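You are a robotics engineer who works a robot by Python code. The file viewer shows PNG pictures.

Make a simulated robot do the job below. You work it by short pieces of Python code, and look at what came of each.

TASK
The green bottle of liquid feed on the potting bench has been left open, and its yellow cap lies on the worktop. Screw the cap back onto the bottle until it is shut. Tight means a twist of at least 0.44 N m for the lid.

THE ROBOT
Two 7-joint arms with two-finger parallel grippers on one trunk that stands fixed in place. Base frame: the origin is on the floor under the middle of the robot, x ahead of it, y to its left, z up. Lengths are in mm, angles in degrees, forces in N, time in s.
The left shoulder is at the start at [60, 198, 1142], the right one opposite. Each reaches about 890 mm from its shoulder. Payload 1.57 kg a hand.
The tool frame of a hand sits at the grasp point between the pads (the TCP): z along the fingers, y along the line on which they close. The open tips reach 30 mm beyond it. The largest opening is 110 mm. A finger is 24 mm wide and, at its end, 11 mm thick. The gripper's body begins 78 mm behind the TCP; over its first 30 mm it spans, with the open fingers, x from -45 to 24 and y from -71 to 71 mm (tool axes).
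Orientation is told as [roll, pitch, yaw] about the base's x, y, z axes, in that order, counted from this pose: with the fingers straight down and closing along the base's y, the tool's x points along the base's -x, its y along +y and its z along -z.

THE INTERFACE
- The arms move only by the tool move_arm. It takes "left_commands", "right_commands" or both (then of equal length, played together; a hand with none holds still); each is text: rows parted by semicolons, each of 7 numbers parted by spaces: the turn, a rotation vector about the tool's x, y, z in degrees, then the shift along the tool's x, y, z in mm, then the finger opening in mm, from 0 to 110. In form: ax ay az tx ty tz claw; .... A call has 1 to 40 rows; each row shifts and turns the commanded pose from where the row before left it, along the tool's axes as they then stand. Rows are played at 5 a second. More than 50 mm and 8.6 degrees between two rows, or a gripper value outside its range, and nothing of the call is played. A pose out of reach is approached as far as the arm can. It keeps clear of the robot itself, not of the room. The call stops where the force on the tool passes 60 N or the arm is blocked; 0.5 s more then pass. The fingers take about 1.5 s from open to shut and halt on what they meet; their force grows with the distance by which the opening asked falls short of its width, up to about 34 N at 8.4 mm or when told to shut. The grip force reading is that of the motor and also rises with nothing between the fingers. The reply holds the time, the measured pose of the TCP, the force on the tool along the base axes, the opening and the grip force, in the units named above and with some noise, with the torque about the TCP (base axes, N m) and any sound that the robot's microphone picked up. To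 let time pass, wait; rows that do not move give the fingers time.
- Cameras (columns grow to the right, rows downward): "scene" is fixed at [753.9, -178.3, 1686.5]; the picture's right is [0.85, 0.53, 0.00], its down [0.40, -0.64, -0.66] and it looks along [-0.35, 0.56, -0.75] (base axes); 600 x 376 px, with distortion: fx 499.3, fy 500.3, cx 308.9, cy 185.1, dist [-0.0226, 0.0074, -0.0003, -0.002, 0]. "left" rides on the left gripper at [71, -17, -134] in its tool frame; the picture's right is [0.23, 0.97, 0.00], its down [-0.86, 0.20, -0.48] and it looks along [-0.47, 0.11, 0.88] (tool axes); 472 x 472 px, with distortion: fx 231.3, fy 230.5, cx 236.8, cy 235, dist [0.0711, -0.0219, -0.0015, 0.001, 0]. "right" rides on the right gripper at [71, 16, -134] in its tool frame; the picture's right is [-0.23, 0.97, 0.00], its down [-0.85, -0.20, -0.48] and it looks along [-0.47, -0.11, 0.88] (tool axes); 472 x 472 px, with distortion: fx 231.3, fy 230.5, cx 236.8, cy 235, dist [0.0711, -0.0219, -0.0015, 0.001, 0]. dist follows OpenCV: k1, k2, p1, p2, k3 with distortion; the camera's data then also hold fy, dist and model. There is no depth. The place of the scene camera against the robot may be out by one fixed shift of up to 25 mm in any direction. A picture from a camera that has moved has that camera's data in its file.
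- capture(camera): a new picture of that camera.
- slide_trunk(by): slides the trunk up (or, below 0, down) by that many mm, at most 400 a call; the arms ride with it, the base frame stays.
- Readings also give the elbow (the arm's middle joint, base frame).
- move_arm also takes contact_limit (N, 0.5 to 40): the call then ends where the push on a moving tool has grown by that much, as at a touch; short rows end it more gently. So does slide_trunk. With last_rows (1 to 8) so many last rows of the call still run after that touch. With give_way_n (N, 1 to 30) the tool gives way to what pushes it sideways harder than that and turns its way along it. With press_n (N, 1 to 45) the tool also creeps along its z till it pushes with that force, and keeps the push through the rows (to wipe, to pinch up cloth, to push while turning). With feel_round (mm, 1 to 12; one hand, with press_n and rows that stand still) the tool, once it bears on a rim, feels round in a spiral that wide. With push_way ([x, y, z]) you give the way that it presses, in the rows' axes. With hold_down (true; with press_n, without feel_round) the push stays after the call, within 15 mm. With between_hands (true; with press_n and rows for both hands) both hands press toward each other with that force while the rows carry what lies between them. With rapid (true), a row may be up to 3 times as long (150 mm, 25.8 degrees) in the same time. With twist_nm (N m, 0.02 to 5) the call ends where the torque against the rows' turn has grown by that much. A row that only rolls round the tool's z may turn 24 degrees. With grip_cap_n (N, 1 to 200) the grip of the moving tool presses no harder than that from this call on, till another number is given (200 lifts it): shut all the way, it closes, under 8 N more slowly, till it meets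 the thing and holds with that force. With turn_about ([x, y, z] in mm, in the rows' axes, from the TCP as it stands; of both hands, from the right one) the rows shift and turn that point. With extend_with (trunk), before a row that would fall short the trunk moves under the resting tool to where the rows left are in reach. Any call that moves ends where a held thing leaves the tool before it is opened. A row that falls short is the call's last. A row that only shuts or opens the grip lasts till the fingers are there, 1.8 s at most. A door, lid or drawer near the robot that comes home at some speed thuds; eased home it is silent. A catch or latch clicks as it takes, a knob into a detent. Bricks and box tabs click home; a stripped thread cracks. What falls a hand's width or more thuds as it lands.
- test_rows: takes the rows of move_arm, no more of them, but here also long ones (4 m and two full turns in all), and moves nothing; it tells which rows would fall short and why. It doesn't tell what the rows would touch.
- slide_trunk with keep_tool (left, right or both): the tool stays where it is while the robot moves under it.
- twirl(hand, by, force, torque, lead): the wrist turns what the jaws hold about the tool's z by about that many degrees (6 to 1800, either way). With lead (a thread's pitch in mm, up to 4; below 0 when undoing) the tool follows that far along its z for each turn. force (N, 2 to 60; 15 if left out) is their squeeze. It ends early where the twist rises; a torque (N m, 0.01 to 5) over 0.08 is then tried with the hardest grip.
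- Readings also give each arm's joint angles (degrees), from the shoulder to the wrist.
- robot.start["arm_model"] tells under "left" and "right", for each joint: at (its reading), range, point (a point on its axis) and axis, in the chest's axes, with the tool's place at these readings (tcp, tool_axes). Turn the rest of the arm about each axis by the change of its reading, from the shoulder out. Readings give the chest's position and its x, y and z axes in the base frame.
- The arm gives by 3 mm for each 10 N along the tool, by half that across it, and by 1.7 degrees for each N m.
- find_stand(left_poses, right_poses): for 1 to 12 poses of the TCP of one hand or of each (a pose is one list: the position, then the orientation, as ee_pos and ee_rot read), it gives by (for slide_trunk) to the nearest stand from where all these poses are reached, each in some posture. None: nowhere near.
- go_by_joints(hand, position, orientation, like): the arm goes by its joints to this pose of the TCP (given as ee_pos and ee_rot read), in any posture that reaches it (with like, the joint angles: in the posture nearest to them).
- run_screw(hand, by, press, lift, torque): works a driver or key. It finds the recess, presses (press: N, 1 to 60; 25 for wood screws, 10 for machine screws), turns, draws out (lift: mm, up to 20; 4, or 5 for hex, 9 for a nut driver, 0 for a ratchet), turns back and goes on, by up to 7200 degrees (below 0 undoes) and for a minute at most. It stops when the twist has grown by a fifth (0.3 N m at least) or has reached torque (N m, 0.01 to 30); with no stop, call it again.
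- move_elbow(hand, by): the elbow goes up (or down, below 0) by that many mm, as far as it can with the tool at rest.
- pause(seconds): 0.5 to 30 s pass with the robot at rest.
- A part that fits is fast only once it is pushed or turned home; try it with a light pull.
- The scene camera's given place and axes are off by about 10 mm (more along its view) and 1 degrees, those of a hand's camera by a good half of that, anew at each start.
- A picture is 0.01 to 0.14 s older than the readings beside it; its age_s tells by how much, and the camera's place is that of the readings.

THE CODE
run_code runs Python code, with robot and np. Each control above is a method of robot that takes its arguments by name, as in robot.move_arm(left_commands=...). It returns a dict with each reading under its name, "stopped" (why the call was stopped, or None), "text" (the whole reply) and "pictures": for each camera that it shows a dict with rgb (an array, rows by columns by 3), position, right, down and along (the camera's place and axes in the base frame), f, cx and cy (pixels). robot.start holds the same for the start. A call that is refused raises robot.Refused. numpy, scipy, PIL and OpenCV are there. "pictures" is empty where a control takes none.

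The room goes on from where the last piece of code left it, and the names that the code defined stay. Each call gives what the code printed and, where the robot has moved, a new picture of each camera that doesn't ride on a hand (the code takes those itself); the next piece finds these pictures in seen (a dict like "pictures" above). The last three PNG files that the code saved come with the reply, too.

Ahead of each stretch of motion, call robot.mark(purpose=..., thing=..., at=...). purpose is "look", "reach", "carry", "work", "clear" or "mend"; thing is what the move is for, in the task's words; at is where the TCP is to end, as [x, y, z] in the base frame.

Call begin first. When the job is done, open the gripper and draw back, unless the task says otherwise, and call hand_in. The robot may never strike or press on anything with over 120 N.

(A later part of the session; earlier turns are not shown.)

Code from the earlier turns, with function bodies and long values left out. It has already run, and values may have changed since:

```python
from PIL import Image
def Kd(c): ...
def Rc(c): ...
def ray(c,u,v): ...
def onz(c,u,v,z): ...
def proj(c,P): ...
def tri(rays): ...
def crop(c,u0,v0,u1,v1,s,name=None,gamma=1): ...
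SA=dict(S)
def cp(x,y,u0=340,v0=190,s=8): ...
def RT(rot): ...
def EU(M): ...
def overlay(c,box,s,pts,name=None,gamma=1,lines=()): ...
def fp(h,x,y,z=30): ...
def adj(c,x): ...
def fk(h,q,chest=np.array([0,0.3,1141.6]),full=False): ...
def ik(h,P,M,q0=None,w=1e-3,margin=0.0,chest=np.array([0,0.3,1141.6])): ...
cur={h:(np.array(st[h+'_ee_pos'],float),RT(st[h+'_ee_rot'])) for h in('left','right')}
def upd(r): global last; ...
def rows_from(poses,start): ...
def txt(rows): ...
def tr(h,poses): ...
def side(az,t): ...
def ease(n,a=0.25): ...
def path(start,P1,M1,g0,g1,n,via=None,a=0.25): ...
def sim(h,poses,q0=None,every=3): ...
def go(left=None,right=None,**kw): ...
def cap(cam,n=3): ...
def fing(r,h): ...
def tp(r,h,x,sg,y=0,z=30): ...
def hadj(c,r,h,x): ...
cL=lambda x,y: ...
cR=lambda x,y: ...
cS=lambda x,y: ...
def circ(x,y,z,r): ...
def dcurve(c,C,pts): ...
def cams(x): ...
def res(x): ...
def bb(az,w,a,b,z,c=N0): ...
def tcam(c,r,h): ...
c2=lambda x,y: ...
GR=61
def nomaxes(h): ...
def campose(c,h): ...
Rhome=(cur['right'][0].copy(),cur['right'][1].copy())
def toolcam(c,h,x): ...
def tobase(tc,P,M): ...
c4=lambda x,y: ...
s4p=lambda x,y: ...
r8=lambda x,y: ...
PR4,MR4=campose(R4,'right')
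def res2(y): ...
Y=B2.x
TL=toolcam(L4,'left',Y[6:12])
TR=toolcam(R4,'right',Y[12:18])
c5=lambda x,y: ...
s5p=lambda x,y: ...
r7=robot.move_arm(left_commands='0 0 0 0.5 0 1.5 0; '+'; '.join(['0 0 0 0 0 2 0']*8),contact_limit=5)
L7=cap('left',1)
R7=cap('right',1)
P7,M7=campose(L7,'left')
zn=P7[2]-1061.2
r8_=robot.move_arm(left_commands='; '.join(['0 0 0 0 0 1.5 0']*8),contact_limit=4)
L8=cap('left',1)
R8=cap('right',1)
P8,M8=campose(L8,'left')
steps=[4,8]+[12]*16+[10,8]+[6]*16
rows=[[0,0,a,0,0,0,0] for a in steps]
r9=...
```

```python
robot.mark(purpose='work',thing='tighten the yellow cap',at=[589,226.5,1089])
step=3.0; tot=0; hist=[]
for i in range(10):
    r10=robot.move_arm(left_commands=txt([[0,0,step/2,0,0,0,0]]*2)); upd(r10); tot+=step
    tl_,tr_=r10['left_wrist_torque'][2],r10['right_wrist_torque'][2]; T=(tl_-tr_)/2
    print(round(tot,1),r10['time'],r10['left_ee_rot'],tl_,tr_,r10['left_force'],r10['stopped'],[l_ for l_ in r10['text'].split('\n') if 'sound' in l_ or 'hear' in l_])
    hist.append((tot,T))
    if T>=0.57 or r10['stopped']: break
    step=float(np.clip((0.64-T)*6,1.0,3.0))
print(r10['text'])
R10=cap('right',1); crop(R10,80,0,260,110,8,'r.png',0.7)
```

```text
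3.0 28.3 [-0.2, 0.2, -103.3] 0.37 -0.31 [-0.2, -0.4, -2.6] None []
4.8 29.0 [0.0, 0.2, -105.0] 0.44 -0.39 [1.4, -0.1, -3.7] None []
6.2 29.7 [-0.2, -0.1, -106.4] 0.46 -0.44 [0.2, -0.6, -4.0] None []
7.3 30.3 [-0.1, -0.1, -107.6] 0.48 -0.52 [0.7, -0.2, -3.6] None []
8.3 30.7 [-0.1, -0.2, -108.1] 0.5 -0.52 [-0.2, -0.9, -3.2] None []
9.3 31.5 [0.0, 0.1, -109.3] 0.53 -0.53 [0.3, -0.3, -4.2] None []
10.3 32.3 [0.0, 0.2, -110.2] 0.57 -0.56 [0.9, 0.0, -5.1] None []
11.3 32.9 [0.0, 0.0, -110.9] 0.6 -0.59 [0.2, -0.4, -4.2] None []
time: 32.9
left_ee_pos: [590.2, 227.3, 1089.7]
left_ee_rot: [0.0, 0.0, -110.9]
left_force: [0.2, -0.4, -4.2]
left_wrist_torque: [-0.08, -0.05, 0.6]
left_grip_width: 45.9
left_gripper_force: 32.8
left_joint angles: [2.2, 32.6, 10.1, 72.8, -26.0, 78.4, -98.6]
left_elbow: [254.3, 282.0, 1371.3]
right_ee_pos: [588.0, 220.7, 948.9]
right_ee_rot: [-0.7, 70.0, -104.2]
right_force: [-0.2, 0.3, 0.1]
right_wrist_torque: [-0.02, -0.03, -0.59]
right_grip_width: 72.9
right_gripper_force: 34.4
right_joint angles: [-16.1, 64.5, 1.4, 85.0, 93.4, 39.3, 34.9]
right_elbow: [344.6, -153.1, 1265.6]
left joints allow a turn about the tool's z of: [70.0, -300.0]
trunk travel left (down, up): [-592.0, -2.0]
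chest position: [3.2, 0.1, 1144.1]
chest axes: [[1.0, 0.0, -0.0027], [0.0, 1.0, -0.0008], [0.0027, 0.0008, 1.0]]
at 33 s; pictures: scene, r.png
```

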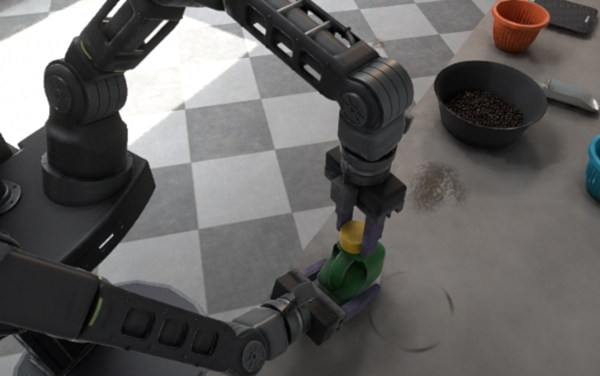

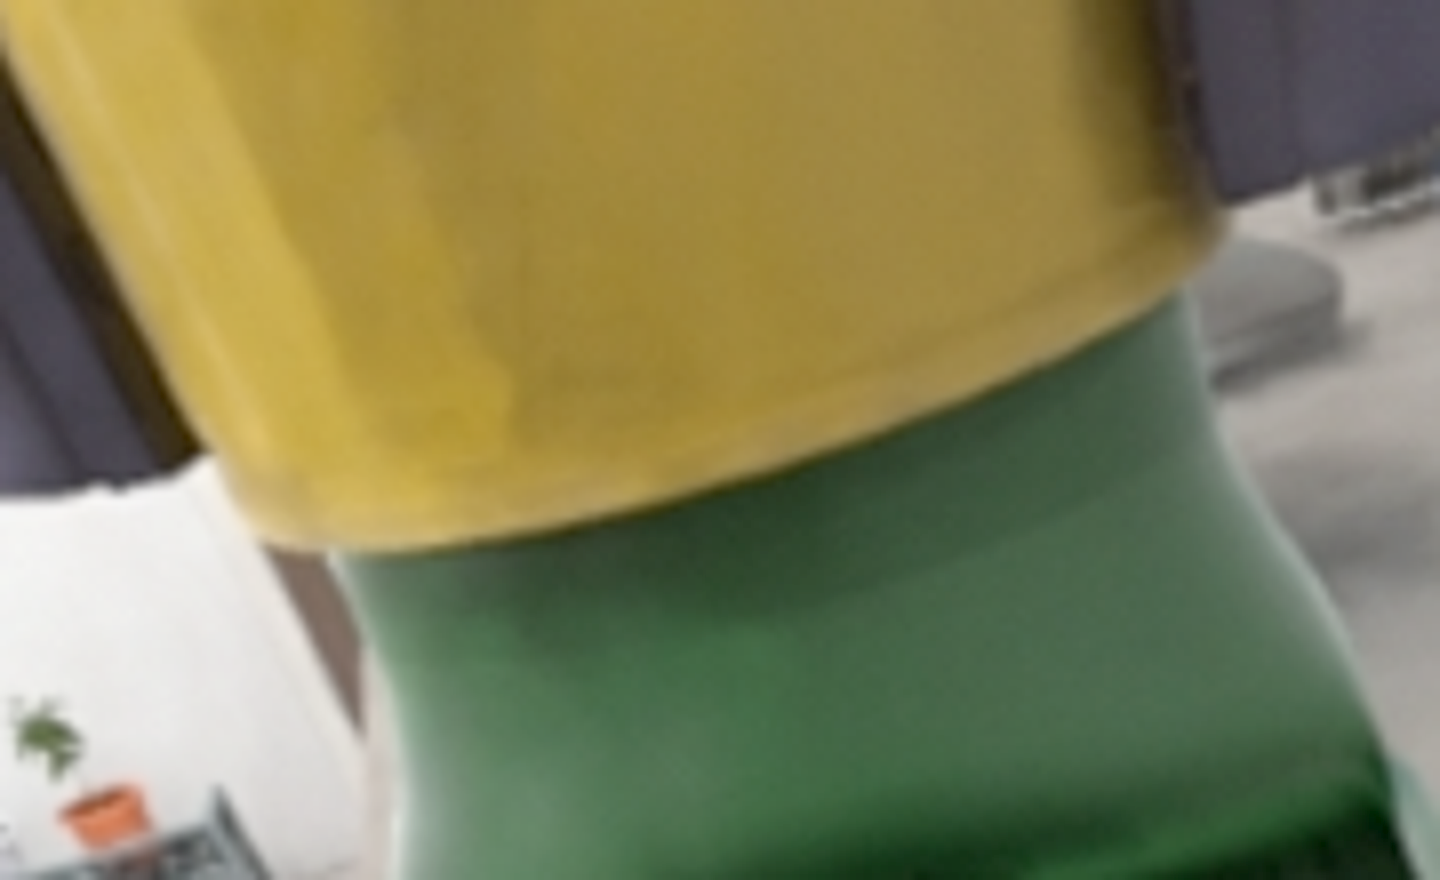

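```python
L10=cap('left',1); cur['left']=campose(L10,'left'); P,M=cur['left']
pl=[(P,M,72)]+path(cur['left'],P+[-14,4,44],M,72,72,5,via=P+[0,0,30],a=0.3)
t=robot.test_rows(left_commands=txt(rows_from(pl,cur['left'])))['text']; print(t)
if t.startswith('every'):
    robot.mark(purpose='clear',thing='yellow cap',at=[float(v) for v in (P+[-14,4,44]).round(1)])
    r11=go(pl)
    L11=cap('left',1);R11=cap('right',1);S11=cap('scene',3)
    # cap's lower edge against the neck's rim, both in the right hand's frame
    nR=MR4.T@(Y[35:38]-PR4-Y[42:45]); up=MR4.T@np.array([0,0,1.])
    ring=lambda dz,r:(circ(*(Y[35:38]+[0,0,dz]),r)-PR4-Y[42:45])@MR4
    overlay({**TR,'rgb':R11['rgb']},(70,0,260,110),8,[],'r.png',0.7,[ring(0,20.7),ring(-6.7,22.7)])
    crop(L11,170,110,320,280,6,'l.png',0.8); crop(S11,310,190,400,310,9,'b.png',0.7)
```

```text
every row is in reach
time: 36.2
left_ee_pos: [574.0, 230.6, 1132.4]
left_ee_rot: [-0.1, 0.1, -112.4]
left_force: [0.0, 0.1, -0.2]
left_wrist_torque: [0.01, -0.01, 0.0]
left_grip_width: 72.2
left_gripper_force: 0.1
left_joint angles: [-23.5, 30.4, -27.2, 71.9, -7.0, 80.4, -111.7]
left_elbow: [237.2, 230.6, 1396.8]
right_ee_pos: [587.6, 220.3, 948.6]
right_ee_rot: [-0.3, 70.0, -102.8]
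right_force: [-0.3, -0.2, -4.6]
right_wrist_torque: [-0.02, 0.01, -0.02]
right_grip_width: 72.9
right_gripper_force: 34.1
right_joint angles: [-16.3, 64.8, 1.0, 84.2, 91.7, 40.2, 36.1]
right_elbow: [341.2, -155.9, 1263.8]
left joints allow a turn about the tool's z of: [60.0, -290.0]
trunk travel left (down, up): [-592.0, -2.0]
chest position: [3.1, -0.1, 1143.8]
chest axes: [[1.0, 0.0, -0.0026], [0.0, 1.0, -0.0007], [0.0026, 0.0007, 1.0]]
at 36 s; pictures: scene, r.png, l.png, b.png
```

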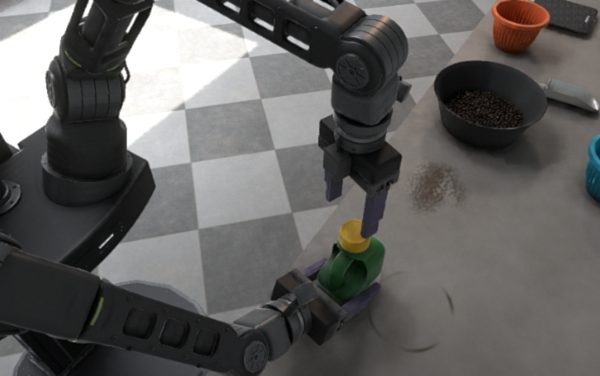

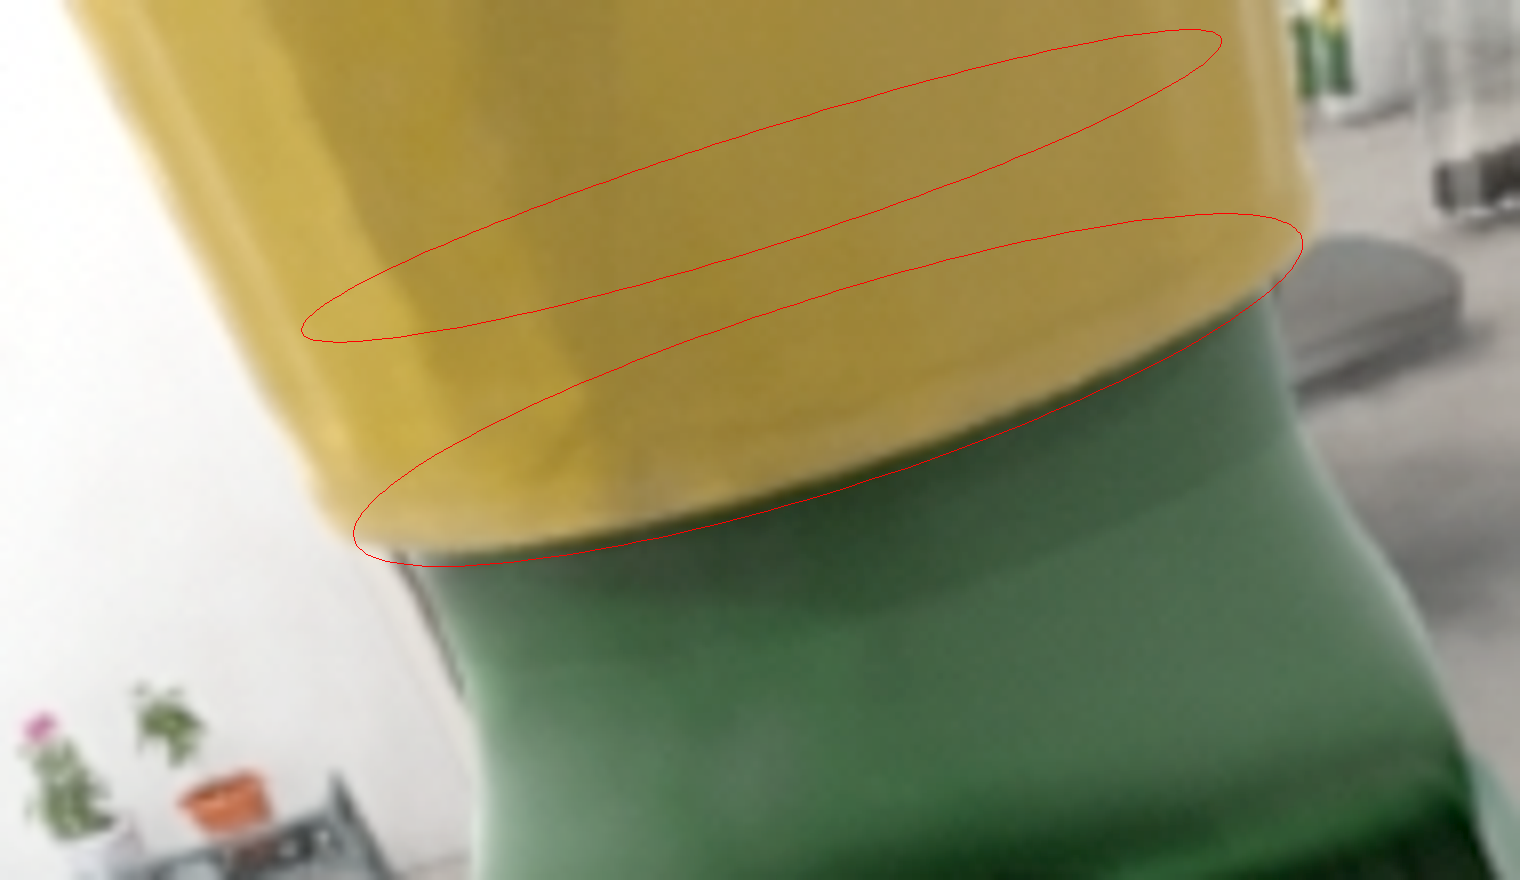

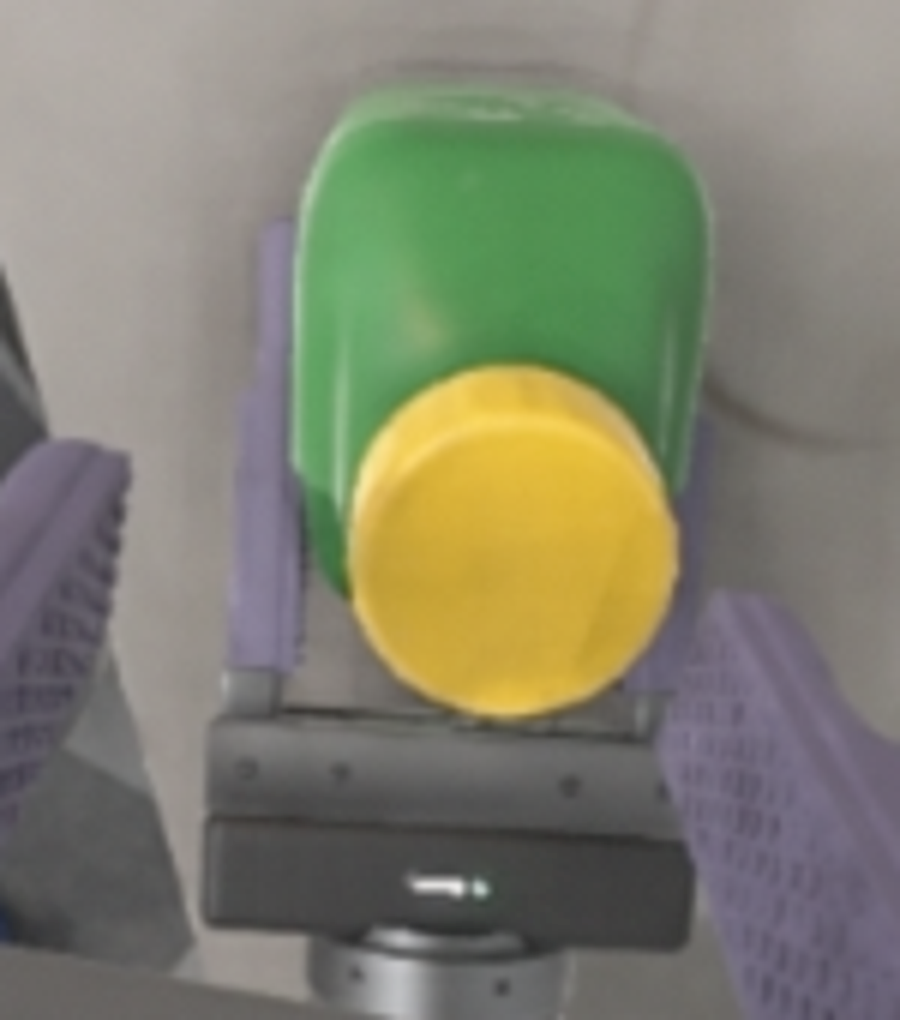

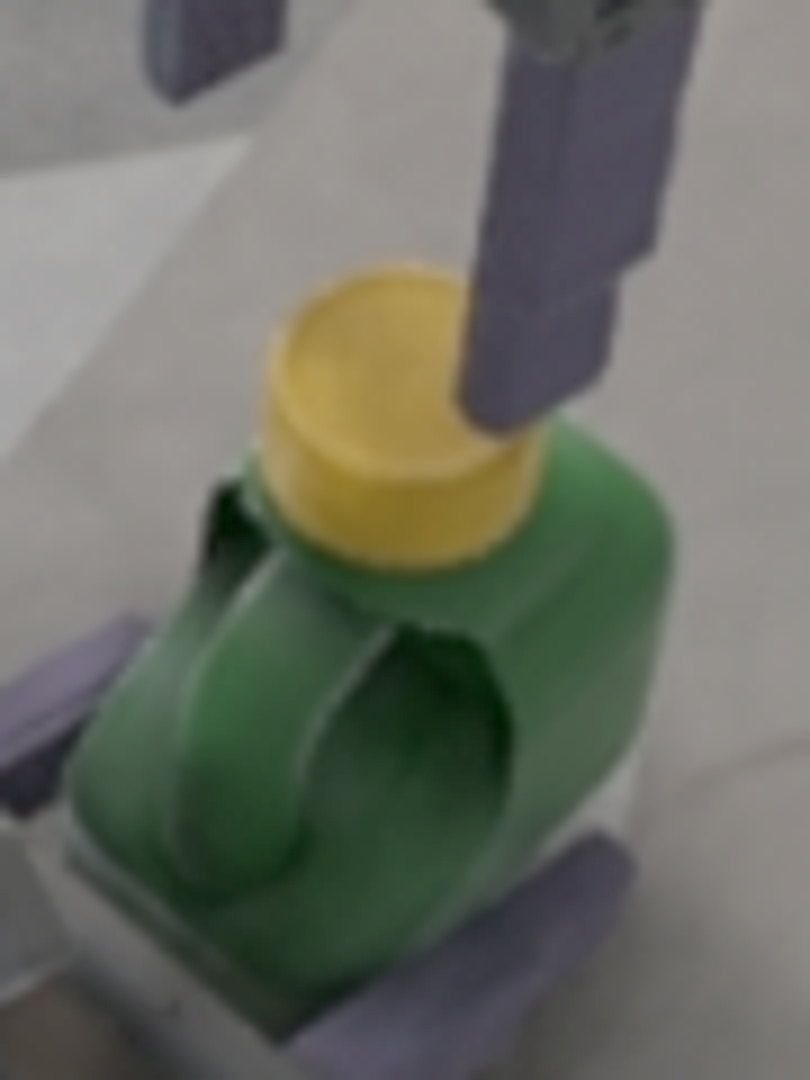

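```python
cur['left']=campose(L11,'left'); cur['right']=campose(R11,'right'); PR,MR=cur['right']; print(PR,Rhome[0])
D=Rhome[0]-PR; D[2]=0
n=12
pr=[(PR+[0,0,2.5],MR,GR)]+[(PR+D*k+[0,0,4],MR,GR) for k in ease(n-4,0.35)]+[(PR+D+[0,0,z],MR,GR) for z in(1.5,-0.7,-1.7)]
pl=path(cur['left'],[440,320,1180],RT([0,0,-70]),72,100,n)
t=robot.test_rows(left_commands=txt(rows_from(pl,cur['left'])),right_commands=txt(rows_from(pr,cur['right'])))['text']; print(t)
if t.startswith('every'):
    robot.mark(purpose='carry',thing='green bottle back to its place',at=[float(v) for v in (PR+D+[0,0,-1.7]).round(1)])
    r12=go(pl,pr)
```

```text
[589.52235565 220.18884411 951.14774072] [673.15485371 222.17282797 950.15165755]
every row is in reach
time: 39.8
left_ee_pos: [442.1, 320.9, 1179.4]
left_ee_rot: [0.1, -0.2, -70.0]
left_force: [0.2, -1.6, -0.1]
left_wrist_torque: [0.0, 0.02, -0.01]
left_grip_width: 100.2
left_gripper_force: 0.1
left_joint angles: [-75.6, 6.7, -83.7, 95.6, -13.3, 80.9, -76.2]
left_elbow: [104.6, 272.2, 1438.7]
right_ee_pos: [671.1, 221.7, 948.5]
right_ee_rot: [-0.3, 70.1, -102.8]
right_force: [0.4, 0.2, -2.2]
right_wrist_torque: [-0.02, 0.03, -0.01]
right_grip_width: 72.9
right_gripper_force: 34.0
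right_joint angles: [-17.2, 77.8, -5.0, 55.4, 78.5, 46.5, 58.7]
right_elbow: [354.8, -126.1, 1200.5]
left joints allow a turn about the tool's z of: [90.0, -270.0]
right joints allow a turn about the tool's z of: [110.0, -240.0]
trunk travel left (down, up): [-592.0, -2.0]
chest position: [2.2, 1.3, 1143.1]
chest axes: [[1.0, 0.0, -0.0022], [0.0, 1.0, -0.0011], [0.0022, 0.0011, 1.0]]
at 40 s; pictures: scene
```

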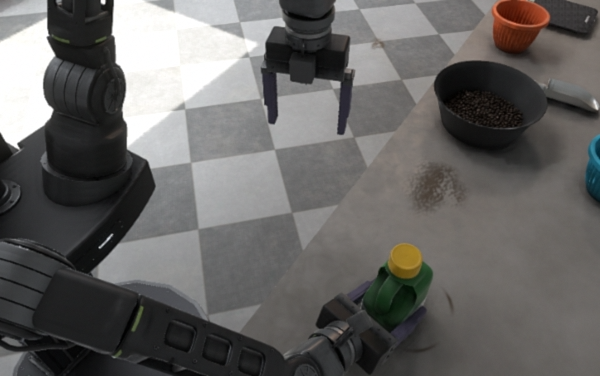

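```python
R12=cap('right',1); cur['right']=campose(R12,'right'); PR,MR=cur['right']
P0=PR+[0,0,-0.7]; Pe=P0-150*MR[:,2]+[-25,0,25]
pr=[(P0,MR,GR),(P0,MR,100)]+path((P0,MR),Pe,MR,100,100,9,via=P0-130*MR[:,2],a=0.3)
t=robot.test_rows(right_commands=txt(rows_from(pr,cur['right'])))['text']; print(t)
if t.startswith('every'):
    robot.mark(purpose='clear',thing='green bottle',at=[float(v) for v in Pe.round(1)])
    r13=go(right=pr)
    R13=cap('right',2);S13=cap('scene',4)
    crop(R13,100,20,380,300,4,'r.png',0.7)
    a=crop(SA,340,190,470,360,6,None,0.75); b=crop(S13,340,190,470,360,6,None,0.75)
    im=Image.new('RGB',(1560,1020)); im.paste(a,(0,0)); im.paste(b,(780,0)); im.save('b.png')
```

```text
every row is in reach
time: 43.9
left_ee_pos: [441.1, 319.2, 1180.1]
left_ee_rot: [0.1, -0.1, -70.0]
left_force: [0.0, -0.3, 0.8]
left_wrist_torque: [-0.01, -0.01, 0.02]
left_grip_width: 100.2
left_gripper_force: 0.0
left_joint angles: [-75.5, 6.9, -83.6, 95.3, -13.2, 81.2, -76.2]
left_elbow: [104.9, 272.2, 1437.8]
right_ee_pos: [616.0, 84.1, 1019.8]
right_ee_rot: [-0.4, 70.1, -102.9]
right_force: [0.3, -0.2, 0.0]
right_wrist_torque: [0.0, 0.01, 0.03]
right_grip_width: 99.9
right_gripper_force: 0.0
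right_joint angles: [-10.0, 49.8, -7.1, 89.0, 77.8, 52.9, 48.4]
right_elbow: [314.1, -219.6, 1319.1]
right joints allow a turn about the tool's z of: [120.0, -300.0]
trunk travel left (down, up): [-592.0, -2.0]
chest position: [3.1, -0.9, 1141.5]
chest axes: [[1.0, 0.0, -0.0019], [0.0, 1.0, -0.0005], [0.0019, 0.0005, 1.0]]
at 44 s; pictures: scene, r.png, b.png
```

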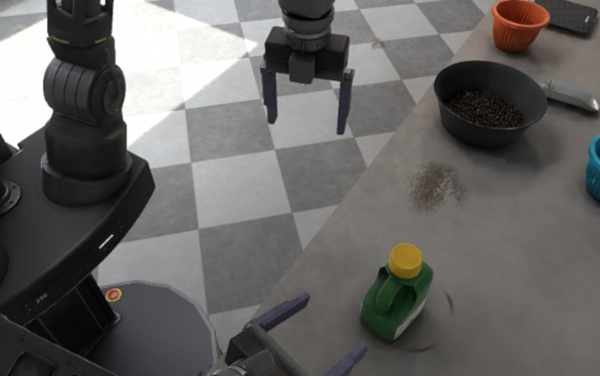

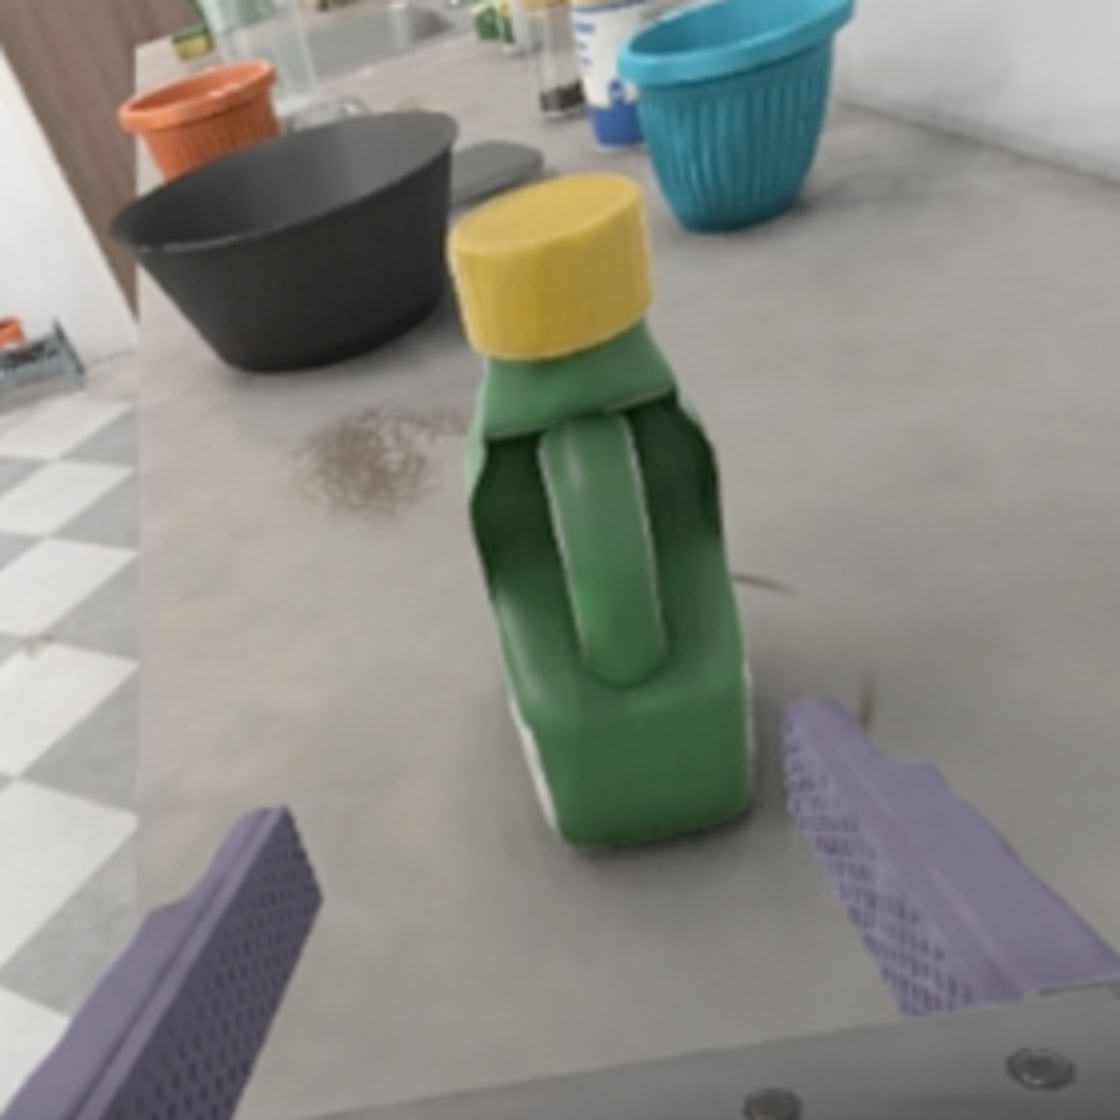

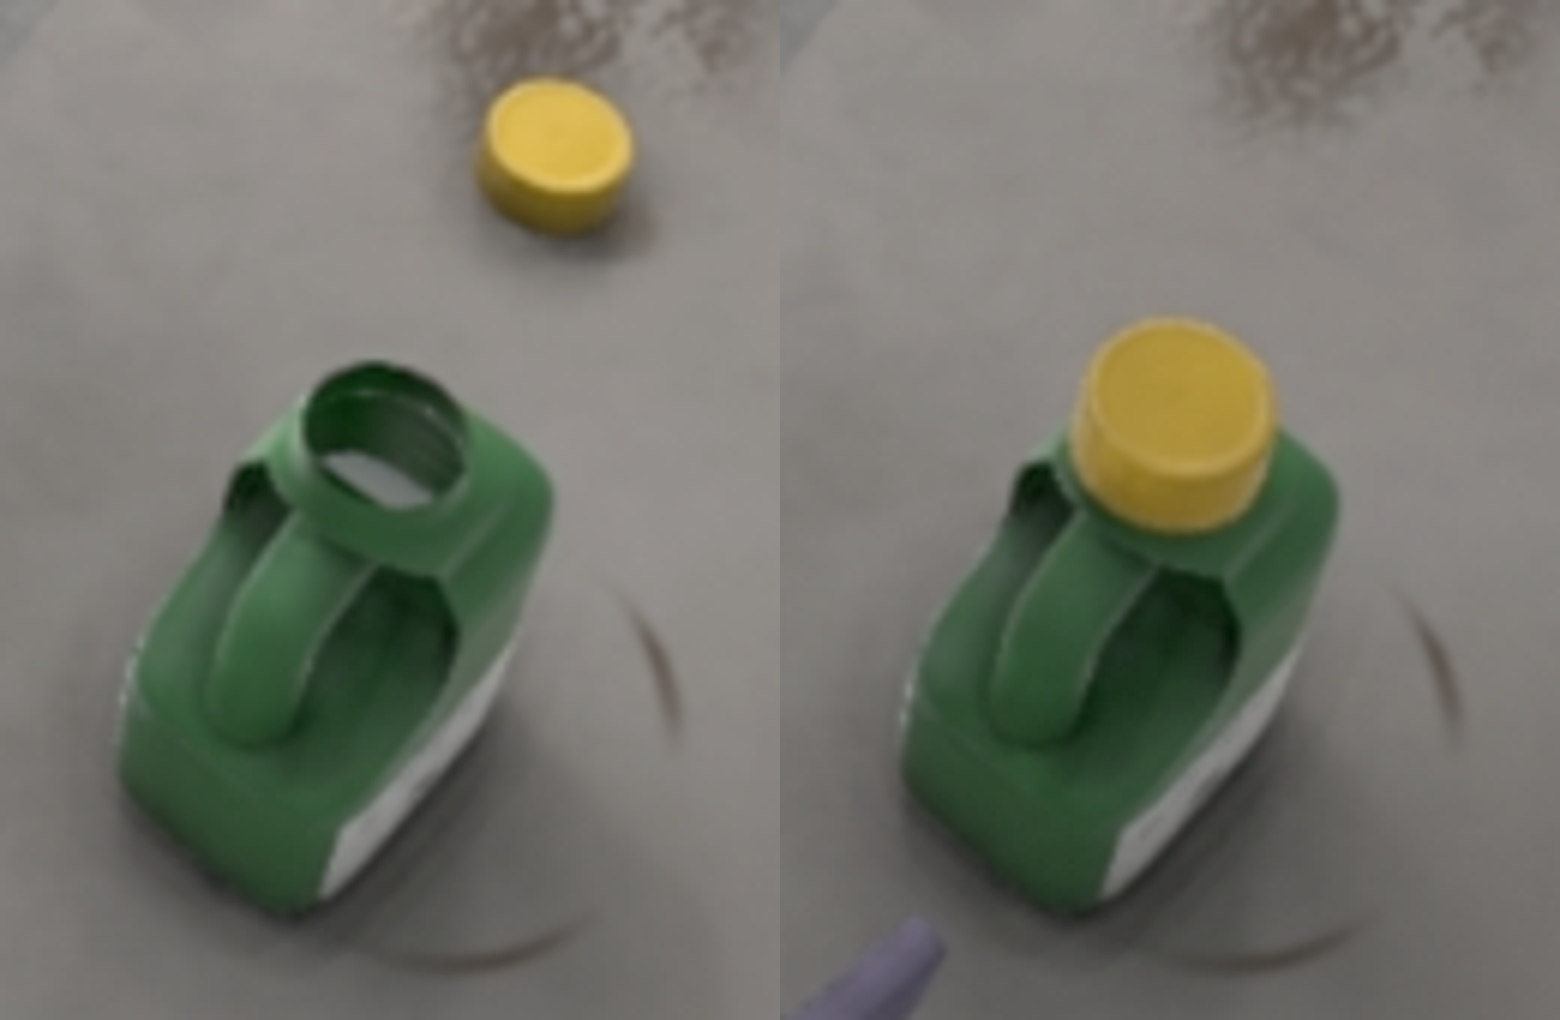

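Request:
hand_in()

```text
Handed in.
```

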